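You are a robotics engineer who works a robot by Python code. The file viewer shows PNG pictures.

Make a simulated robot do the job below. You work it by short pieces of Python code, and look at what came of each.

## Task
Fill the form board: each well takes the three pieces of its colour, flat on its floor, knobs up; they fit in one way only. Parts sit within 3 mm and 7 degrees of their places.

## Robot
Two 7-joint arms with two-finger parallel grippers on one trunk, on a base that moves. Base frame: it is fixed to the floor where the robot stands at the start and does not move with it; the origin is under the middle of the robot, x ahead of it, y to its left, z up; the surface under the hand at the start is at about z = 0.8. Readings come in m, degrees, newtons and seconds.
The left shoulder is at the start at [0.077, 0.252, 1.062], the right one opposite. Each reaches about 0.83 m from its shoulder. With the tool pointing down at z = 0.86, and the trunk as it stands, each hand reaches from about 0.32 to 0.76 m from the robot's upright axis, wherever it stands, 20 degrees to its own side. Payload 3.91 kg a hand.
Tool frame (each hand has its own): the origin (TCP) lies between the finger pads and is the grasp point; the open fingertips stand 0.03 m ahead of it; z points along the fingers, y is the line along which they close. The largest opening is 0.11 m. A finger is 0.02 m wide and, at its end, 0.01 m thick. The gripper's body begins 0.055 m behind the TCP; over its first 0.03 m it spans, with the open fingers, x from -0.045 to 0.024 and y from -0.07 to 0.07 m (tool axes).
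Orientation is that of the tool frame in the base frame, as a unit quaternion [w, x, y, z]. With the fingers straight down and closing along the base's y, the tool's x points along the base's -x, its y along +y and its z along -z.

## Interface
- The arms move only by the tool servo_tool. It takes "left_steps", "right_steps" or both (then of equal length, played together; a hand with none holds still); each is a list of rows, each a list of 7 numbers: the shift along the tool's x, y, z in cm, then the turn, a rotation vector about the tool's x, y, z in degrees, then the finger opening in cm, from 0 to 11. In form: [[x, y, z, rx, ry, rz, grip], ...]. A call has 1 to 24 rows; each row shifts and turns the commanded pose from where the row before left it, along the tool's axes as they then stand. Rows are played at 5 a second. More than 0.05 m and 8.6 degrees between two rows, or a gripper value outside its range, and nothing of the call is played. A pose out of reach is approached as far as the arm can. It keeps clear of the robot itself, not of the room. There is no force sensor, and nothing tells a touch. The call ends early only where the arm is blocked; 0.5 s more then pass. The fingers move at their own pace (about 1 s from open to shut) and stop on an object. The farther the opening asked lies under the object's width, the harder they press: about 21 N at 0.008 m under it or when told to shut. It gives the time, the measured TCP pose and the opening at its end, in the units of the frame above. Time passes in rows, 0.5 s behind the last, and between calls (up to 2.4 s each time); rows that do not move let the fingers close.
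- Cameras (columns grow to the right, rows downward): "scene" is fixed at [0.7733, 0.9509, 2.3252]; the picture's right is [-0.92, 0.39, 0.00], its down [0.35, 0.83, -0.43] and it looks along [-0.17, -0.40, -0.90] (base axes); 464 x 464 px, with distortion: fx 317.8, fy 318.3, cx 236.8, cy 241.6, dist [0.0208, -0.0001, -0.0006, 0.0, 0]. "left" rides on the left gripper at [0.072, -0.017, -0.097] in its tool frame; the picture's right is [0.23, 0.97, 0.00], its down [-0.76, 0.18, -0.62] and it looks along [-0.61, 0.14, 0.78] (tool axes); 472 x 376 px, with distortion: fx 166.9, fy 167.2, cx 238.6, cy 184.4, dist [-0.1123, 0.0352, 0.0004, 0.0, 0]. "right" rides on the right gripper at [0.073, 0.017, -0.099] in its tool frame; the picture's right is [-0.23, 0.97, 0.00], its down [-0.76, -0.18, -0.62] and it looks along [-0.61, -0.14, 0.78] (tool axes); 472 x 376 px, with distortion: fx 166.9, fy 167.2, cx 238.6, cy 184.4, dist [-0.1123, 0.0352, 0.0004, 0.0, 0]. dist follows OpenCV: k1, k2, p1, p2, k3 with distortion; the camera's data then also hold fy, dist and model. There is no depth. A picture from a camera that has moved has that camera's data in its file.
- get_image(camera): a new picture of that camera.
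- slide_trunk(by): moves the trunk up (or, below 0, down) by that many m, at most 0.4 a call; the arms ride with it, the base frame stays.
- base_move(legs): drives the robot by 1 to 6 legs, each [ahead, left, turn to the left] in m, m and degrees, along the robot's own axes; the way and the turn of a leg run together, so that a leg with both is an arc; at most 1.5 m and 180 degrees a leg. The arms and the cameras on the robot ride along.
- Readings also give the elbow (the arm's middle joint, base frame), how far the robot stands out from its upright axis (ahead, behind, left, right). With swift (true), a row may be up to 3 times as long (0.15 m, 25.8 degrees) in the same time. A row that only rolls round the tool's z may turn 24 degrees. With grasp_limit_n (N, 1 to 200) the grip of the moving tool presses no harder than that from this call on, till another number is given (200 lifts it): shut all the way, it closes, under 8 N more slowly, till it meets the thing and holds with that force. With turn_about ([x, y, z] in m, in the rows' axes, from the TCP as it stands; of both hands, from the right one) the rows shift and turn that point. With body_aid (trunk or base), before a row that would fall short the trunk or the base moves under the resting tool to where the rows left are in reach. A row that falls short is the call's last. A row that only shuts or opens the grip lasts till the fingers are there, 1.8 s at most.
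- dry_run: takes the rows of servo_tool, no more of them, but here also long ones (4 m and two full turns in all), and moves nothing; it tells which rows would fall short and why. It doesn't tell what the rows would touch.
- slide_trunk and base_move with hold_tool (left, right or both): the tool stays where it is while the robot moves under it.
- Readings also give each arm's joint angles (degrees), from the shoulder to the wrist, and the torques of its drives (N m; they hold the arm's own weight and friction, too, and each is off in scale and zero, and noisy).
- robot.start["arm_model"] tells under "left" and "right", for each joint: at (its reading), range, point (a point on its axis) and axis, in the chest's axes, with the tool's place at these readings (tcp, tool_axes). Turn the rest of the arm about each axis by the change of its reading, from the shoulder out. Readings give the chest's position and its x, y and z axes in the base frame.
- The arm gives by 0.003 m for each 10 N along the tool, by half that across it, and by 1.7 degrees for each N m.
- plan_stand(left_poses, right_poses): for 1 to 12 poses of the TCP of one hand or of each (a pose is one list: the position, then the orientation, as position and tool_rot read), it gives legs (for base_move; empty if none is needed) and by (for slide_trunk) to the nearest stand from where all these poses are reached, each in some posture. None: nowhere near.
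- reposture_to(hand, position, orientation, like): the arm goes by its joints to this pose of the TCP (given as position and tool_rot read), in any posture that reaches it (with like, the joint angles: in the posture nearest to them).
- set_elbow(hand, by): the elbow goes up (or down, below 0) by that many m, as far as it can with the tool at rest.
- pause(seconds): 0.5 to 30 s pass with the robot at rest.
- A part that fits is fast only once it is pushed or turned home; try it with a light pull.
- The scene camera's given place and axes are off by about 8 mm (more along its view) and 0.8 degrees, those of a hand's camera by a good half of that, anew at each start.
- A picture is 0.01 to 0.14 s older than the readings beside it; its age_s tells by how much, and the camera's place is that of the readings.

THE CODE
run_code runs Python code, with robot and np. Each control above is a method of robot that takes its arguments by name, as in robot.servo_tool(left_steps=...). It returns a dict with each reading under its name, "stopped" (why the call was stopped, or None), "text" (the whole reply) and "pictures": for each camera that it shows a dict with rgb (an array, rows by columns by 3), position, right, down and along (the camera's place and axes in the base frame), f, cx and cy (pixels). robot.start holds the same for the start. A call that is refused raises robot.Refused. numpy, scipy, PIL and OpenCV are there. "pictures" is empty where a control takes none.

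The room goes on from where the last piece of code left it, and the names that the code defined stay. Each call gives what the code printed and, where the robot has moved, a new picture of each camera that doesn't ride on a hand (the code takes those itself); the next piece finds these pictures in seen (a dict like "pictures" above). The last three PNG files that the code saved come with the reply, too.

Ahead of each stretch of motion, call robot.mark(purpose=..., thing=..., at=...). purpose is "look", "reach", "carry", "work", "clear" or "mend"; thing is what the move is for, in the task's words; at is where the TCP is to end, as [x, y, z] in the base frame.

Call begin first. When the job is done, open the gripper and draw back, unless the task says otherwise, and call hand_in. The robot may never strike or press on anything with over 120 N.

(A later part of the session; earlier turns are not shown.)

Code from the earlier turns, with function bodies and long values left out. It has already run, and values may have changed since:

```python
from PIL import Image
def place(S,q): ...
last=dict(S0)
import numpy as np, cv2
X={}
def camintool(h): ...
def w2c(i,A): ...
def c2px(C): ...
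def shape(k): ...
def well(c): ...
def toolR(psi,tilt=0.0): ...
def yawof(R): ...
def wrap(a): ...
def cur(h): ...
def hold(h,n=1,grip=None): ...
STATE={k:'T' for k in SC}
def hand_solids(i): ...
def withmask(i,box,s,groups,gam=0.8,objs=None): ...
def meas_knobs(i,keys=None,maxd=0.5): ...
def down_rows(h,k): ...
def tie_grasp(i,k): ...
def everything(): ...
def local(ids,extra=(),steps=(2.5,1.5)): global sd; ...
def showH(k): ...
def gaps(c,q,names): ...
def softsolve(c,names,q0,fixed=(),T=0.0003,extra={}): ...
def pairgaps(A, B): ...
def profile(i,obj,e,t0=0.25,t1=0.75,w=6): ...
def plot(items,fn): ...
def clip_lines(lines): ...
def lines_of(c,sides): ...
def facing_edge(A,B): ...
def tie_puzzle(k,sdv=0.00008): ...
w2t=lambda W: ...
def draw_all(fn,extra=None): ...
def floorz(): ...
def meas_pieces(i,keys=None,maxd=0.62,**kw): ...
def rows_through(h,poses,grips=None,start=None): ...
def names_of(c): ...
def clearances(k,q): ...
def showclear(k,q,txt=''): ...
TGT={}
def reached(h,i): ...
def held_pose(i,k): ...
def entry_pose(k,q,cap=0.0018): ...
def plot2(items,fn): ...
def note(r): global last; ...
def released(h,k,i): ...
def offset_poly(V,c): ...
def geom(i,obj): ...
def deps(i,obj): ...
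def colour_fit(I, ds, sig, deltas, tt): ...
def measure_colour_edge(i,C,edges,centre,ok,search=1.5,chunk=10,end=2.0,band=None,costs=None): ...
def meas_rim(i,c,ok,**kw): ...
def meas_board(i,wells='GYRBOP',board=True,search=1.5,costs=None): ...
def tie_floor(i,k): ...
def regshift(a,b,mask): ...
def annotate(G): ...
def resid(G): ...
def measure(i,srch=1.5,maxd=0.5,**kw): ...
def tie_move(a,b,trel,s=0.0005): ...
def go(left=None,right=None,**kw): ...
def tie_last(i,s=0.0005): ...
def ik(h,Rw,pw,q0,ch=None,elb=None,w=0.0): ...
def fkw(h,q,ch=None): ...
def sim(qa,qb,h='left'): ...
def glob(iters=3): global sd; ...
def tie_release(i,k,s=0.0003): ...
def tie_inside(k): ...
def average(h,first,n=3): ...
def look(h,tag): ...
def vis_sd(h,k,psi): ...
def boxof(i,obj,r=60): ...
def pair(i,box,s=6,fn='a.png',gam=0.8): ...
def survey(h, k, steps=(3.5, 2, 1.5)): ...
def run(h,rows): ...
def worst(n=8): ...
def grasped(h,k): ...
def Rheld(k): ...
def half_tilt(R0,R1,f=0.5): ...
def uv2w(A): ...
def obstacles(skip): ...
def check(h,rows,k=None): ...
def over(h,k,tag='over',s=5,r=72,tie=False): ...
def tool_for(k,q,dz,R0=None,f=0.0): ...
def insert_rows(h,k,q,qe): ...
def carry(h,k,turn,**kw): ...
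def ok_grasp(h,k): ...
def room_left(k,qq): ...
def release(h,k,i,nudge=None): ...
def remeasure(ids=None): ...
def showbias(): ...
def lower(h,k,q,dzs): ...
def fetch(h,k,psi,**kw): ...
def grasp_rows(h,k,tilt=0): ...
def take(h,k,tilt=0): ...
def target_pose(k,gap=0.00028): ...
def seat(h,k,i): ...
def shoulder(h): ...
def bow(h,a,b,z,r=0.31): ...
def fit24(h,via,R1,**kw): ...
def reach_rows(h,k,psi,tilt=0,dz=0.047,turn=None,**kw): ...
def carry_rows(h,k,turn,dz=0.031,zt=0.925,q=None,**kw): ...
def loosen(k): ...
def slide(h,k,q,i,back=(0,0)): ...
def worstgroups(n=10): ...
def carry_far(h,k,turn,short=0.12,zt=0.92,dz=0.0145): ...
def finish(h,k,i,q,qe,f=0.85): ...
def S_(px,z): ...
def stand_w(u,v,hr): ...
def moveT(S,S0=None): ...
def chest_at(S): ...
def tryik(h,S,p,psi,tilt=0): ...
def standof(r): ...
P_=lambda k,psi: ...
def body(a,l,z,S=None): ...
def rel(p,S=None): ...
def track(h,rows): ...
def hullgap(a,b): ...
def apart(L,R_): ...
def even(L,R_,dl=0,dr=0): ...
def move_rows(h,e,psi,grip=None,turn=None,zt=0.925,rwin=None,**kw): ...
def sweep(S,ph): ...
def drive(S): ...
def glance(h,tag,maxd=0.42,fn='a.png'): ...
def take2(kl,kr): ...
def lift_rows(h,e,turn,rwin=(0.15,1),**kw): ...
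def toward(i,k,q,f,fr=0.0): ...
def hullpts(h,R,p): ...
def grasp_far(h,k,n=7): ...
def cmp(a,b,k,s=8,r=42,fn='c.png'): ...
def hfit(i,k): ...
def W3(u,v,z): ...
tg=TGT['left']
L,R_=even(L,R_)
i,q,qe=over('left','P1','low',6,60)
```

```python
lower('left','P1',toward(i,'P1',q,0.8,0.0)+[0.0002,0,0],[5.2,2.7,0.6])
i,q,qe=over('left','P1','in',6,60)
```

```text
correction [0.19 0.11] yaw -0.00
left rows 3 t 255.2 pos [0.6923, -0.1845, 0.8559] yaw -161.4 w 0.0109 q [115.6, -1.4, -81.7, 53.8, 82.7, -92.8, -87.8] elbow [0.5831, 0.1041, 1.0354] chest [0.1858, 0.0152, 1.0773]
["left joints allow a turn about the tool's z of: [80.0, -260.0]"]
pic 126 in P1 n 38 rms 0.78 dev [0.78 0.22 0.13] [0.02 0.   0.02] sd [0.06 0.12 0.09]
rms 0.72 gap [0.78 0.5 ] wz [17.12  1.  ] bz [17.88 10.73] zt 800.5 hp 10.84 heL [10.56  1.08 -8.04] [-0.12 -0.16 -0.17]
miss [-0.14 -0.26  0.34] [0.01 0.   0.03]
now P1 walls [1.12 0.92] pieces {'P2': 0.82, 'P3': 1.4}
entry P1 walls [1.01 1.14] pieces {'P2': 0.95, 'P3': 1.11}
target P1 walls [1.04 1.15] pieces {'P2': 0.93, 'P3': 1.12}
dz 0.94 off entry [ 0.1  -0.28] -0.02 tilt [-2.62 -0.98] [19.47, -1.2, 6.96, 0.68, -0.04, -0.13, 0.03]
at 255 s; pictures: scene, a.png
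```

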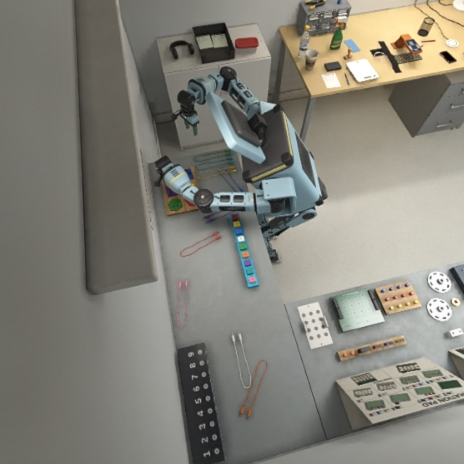

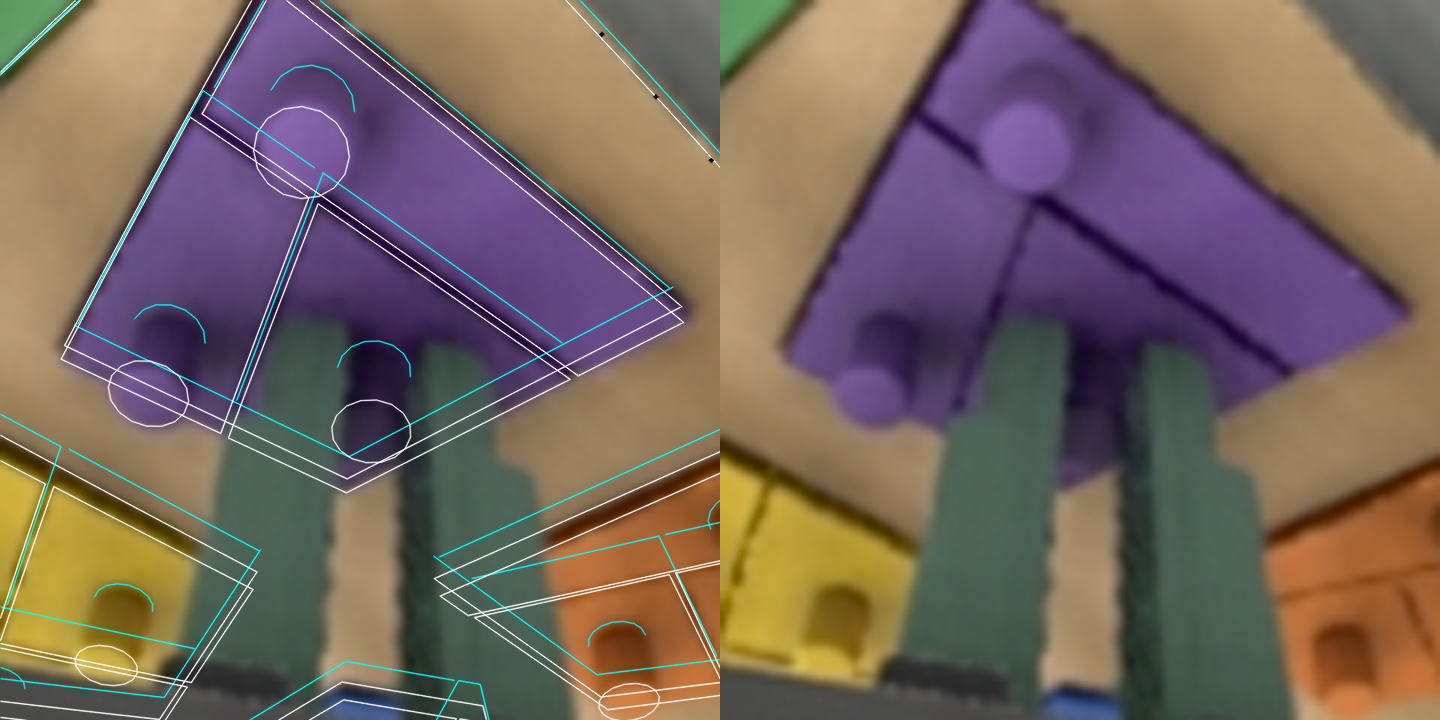

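```python
j=release('left','P1',i)
R0,p0=cur('left'); Rc,tc=camintool('left')
WW=np.vstack([np.c_[well(c),np.full(len(well(c)),0.82)] for c in 'GYRBOP'])
for u,v,z,psi in[(0.62,0.0,1.02,-161),(0.64,-0.03,1.02,-161),(0.62,-0.06,1.02,-170),(0.62,0.05,1.02,-130),(0.60,0.0,1.05,-150)]:
    R=toolR(psi); C=((WW-W3(u,v,z))@R-tc)@Rc; px=C[:,:2]/C[:,2:]*167+[238.6,184.4]; print(u,v,z,psi,px.min(0).round(),px.max(0).round())
```

```text
left rows 1 t 255.8 pos [0.6923, -0.1845, 0.8558] yaw -161.4 w 0.0197 q [115.6, -1.4, -81.7, 53.8, 82.7, -92.8, -87.8] elbow [0.5831, 0.1041, 1.0354] chest [0.1858, 0.0152, 1.0773]
["left joints allow a turn about the tool's z of: [80.0, -260.0]"]
pic 127 open P1 n 38 rms 0.65 dev [0.68 0.15 0.14] [ 0.02 -0.01  0.  ] sd [0.06 0.12 0.09]
hand moved on release [-0.08 -0.06 -0.03]
left at P1 walls [1.12 0.92] pieces {'P2': 0.82, 'P3': 1.4}
0.62 0.0 1.02 -161 [189. -12.] [362. 181.]
0.64 -0.03 1.02 -161 [166. -18.] [344. 179.]
0.62 -0.06 1.02 -170 [152. -63.] [351. 161.]
0.62 0.05 1.02 -130 [215.  72.] [319. 208.]
0.6 0.0 1.05 -150 [204.  -9.] [350. 176.]
at 256 s; pictures: scene, o.png
```

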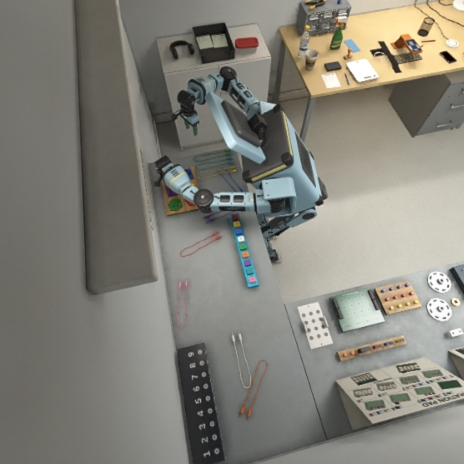

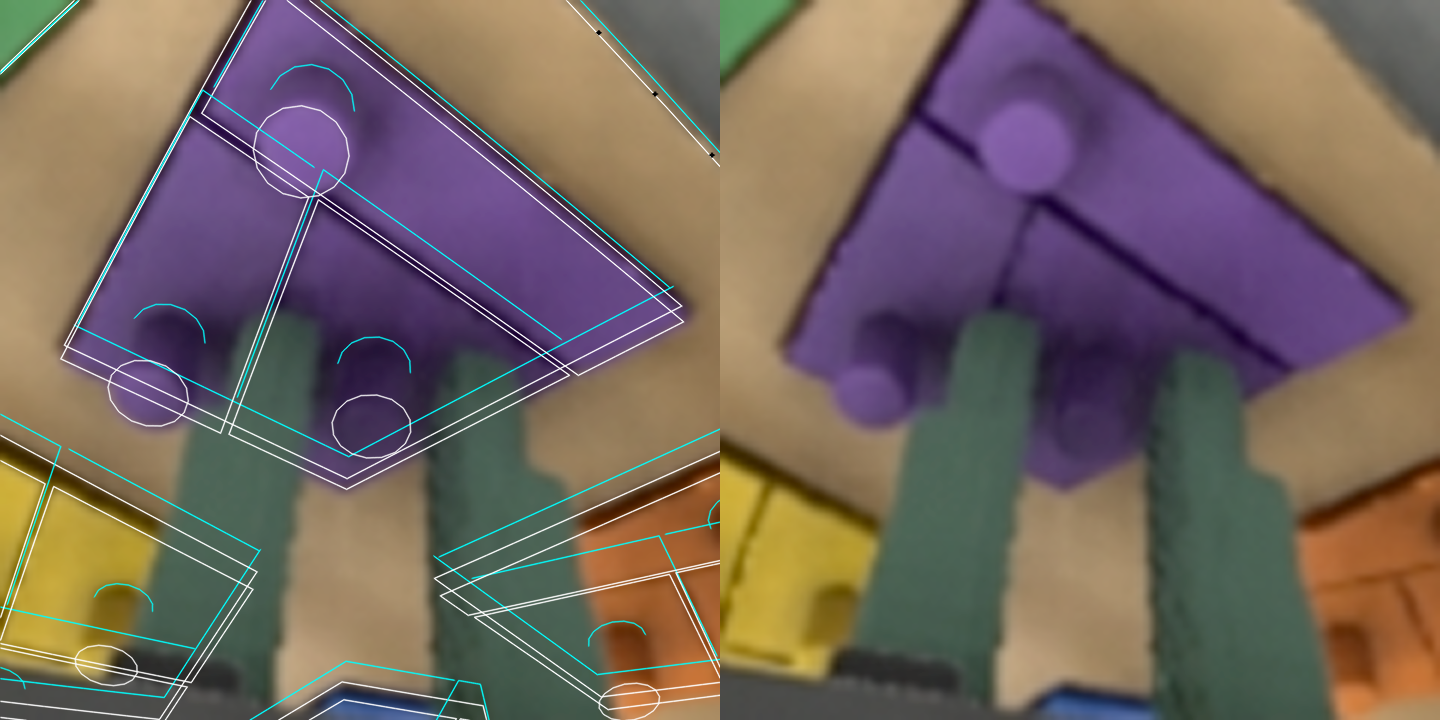

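```python
e=W3(0.605,0.02,1.0); R=toolR(-135); C=((WW-e)@R-tc)@Rc; px=C[:,:2]/C[:,2:]*167+[238.6,184.4]; print(px.min(0).round(),px.max(0).round())
L=fit24('left',[p0+[0,0,0.02],p0+[0,0,0.055],e],R,grip=9.0,turn=-135-yawof(R0),rwin=(0.3,1),gwin=(0.42,1),nmin=9); print(L[:,6].round(1),[round(float(x[1][2]),3) for x in track('left',L)])
assert check('left',L)>0.01 and apart(L,hold('right',len(L)))>0.05
robot.mark(purpose='clear',thing='form board',at=e.round(3).tolist()); run('left',L)
i=look('left','final'); local([i],steps=(3,2,1.5))
C=c2px(w2c(i,WW)); x0,y0=(C.min(0)-14).astype(int); x1,y1=(C.max(0)+14).astype(int); y0=max(y0,0); print(x0,y0,x1,y1)
pair(i,(x0,y0,x1,y1),6)
A=np.mean([robot.get_image(camera='scene')['pictures']['scene']['rgb'].astype(float) for _ in range(4)],0)
S0=robot.start['pictures']['scene']['rgb']
Image.fromarray(np.hstack([S0,np.clip(A,0,255).astype(np.uint8)])).resize((1856,928),Image.LANCZOS).save('b.png')
```

```text
[212.  33.] [338. 203.]
[2.  2.  2.  2.3 3.6 5.  6.3 7.7 9. ] [0.856, 0.863, 0.881, 0.909, 0.93, 0.95, 0.969, 0.986, 0.997, 1.0]
rows 9 least height over things (np.float64(0.0511852574822802), 'P1 knob', 3)
hands apart [0.16 0.16 0.16 0.16 0.17 0.19 0.2  0.22 0.23 0.23] farthest u 0.810
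left rows 9 t 258.1 pos [0.6002, -0.0773, 1.0] yaw -134.8 w 0.0894 q [129.5, 19.5, -80.1, 97.1, 99.2, -101.4, -36.8] elbow [0.6116, 0.2232, 1.1247] chest [0.1841, 0.0158, 1.0853]
["left joints allow a turn about the tool's z of: [130.0, -230.0]"]
pic 128 final n 36 rms 0.65 dev [0.83 0.44 0.04] [ 0.01 -0.01 -0.03] sd [0.18 0.15 0.17]
199 31 347 216
at 258 s; pictures: scene, a.png, b.png
```

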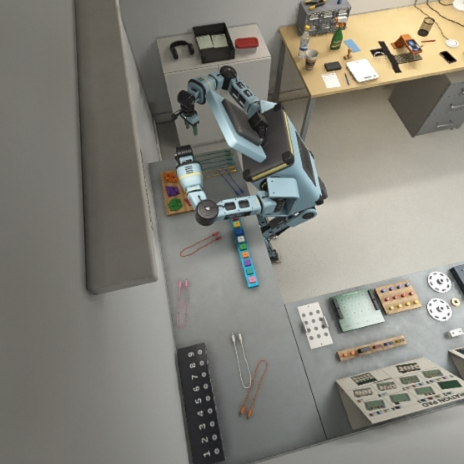

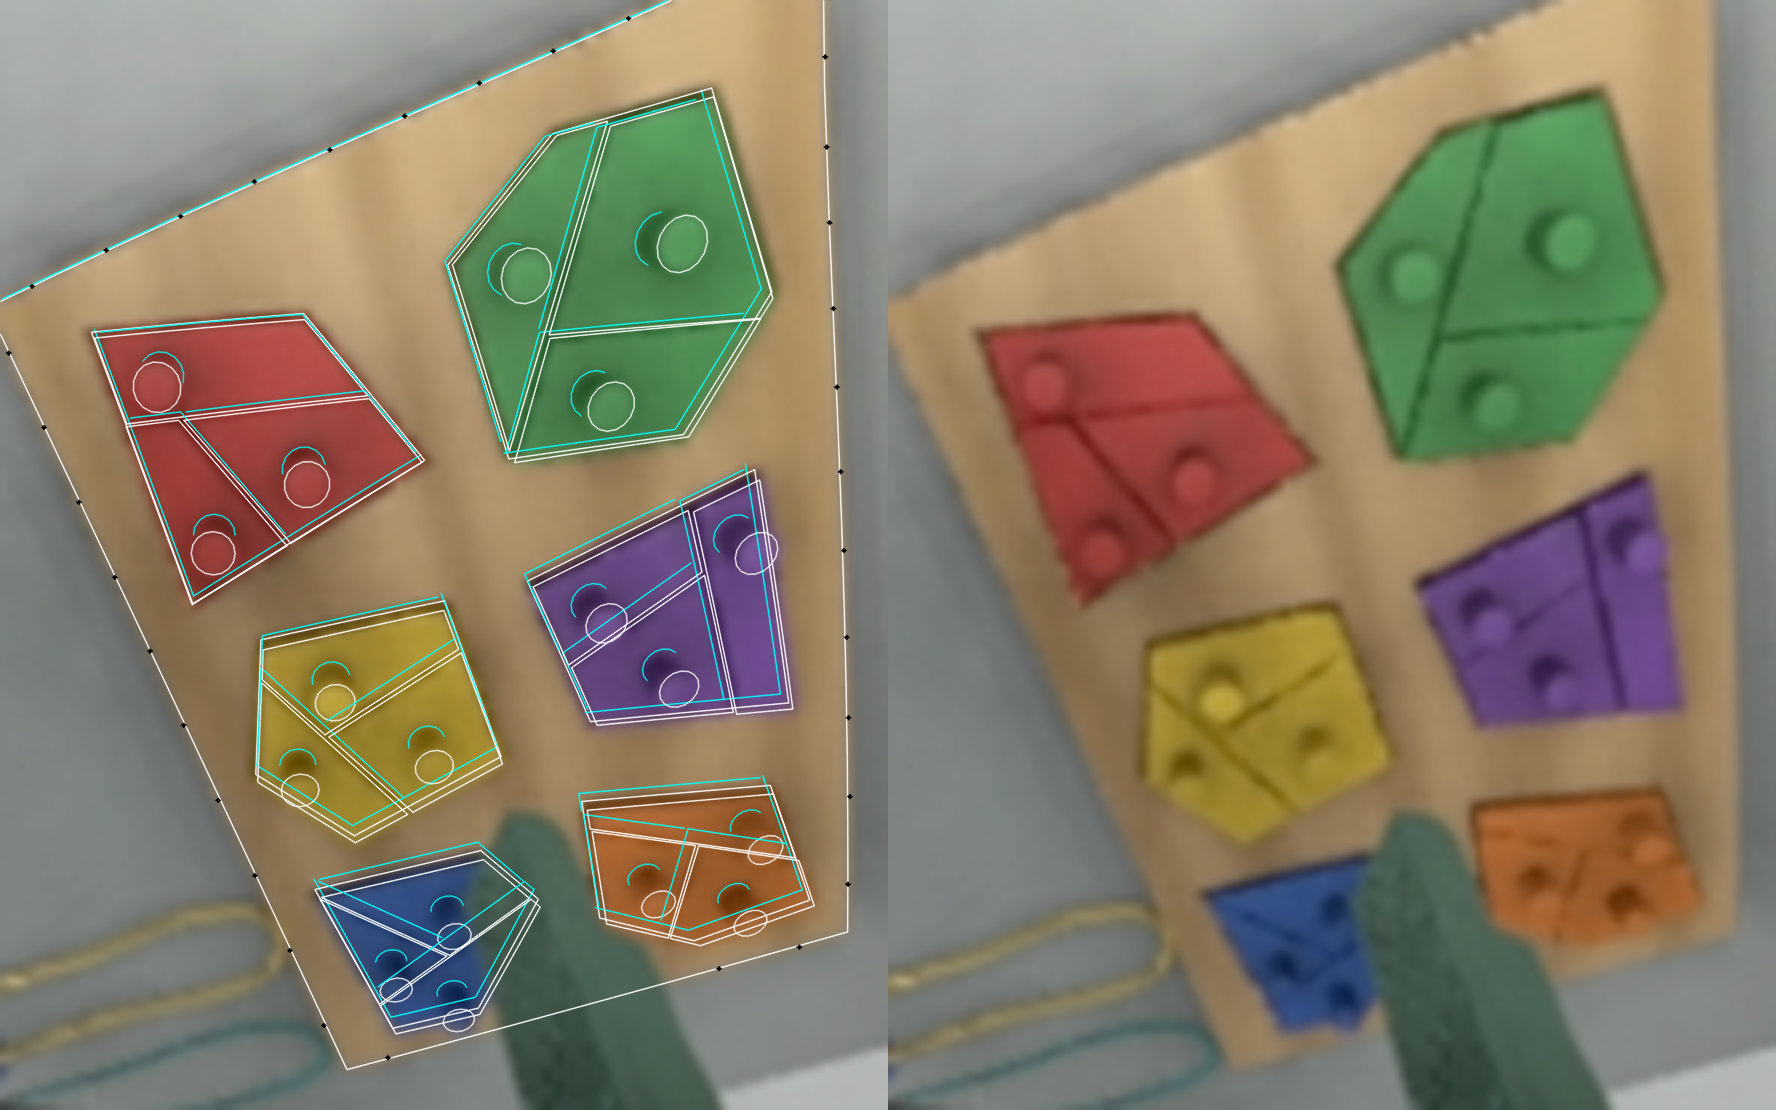

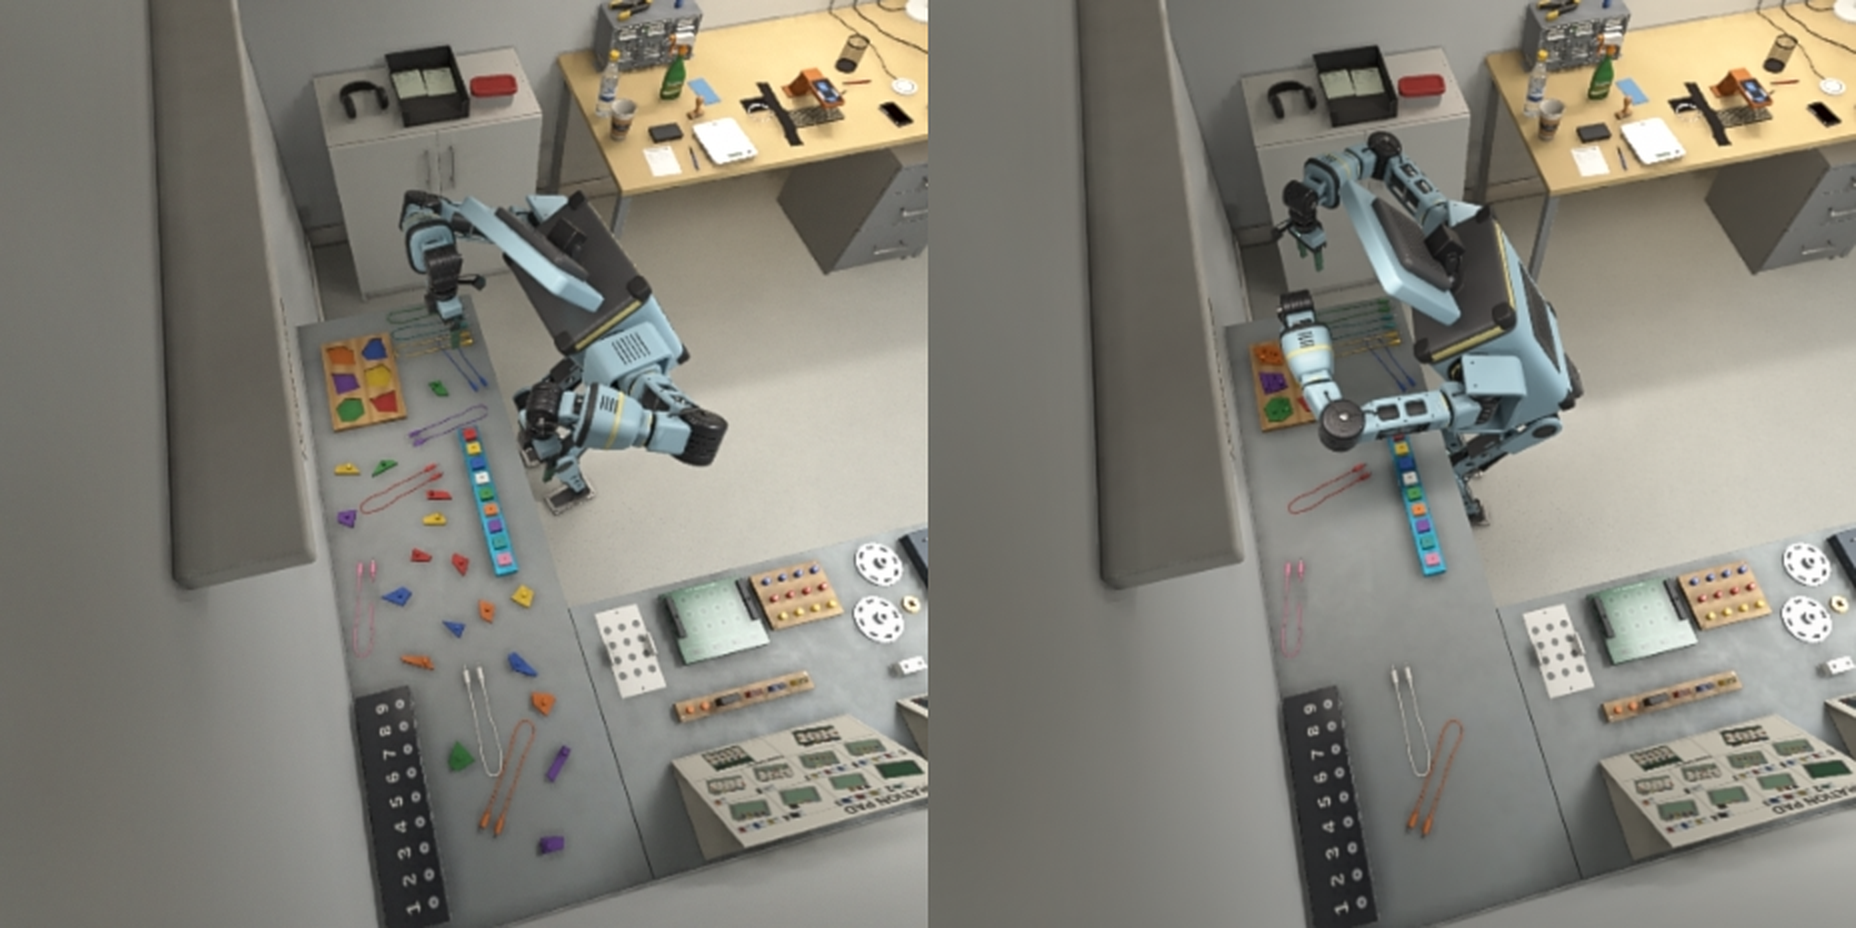

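```python
for k in sorted(STATE):
    d=X['F'+k][:3]-X['N'+k]; A=place(shape(k),X['F'+k][:3])-place(shape(k),X['N'+k])
    print(k,STATE[k],'knob %.2f mm'%(np.linalg.norm(d[:2])*1000),'worst corner %.2f mm'%(np.linalg.norm(A,axis=1).max()*1000),'turn %.2f deg'%wrap(np.degrees(d[2])))
print(last['left_position'],last['left_width'],last['right_position'],last['right_width'])
```

```text
B1 F knob 0.44 mm worst corner 0.46 mm turn -0.05 deg
B2 F knob 0.36 mm worst corner 0.38 mm turn 0.09 deg
B3 F knob 0.40 mm worst corner 0.52 mm turn -0.23 deg
G1 F knob 0.59 mm worst corner 0.82 mm turn 0.58 deg
G2 F knob 0.69 mm worst corner 0.93 mm turn -0.39 deg
G3 F knob 1.07 mm worst corner 1.13 mm turn -0.09 deg
O1 F knob 0.49 mm worst corner 0.77 mm turn 0.50 deg
O2 F knob 0.27 mm worst corner 0.32 mm turn 0.20 deg
O3 F knob 0.73 mm worst corner 0.73 mm turn -0.00 deg
P1 F knob 0.32 mm worst corner 0.33 mm turn 0.01 deg
P2 F knob 0.72 mm worst corner 0.74 mm turn 0.06 deg
P3 F knob 0.44 mm worst corner 0.52 mm turn 0.12 deg
R1 F knob 0.26 mm worst corner 0.28 mm turn 0.07 deg
R2 F knob 0.41 mm worst corner 0.45 mm turn -0.11 deg
R3 F knob 0.32 mm worst corner 0.45 mm turn 0.26 deg
Y1 F knob 0.82 mm worst corner 0.86 mm turn -0.06 deg
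Y2 F knob 0.64 mm worst corner 0.83 mm turn 0.45 deg
Y3 F knob 0.75 mm worst corner 0.88 mm turn 0.31 deg
[0.6002, -0.0773, 1.0] 0.0894 [0.4729, -0.4218, 0.9895] 0.0599
at 258 s; pictures: none, as the robot has not moved
```

Request:
hand_in()

```text
Handed in.
```

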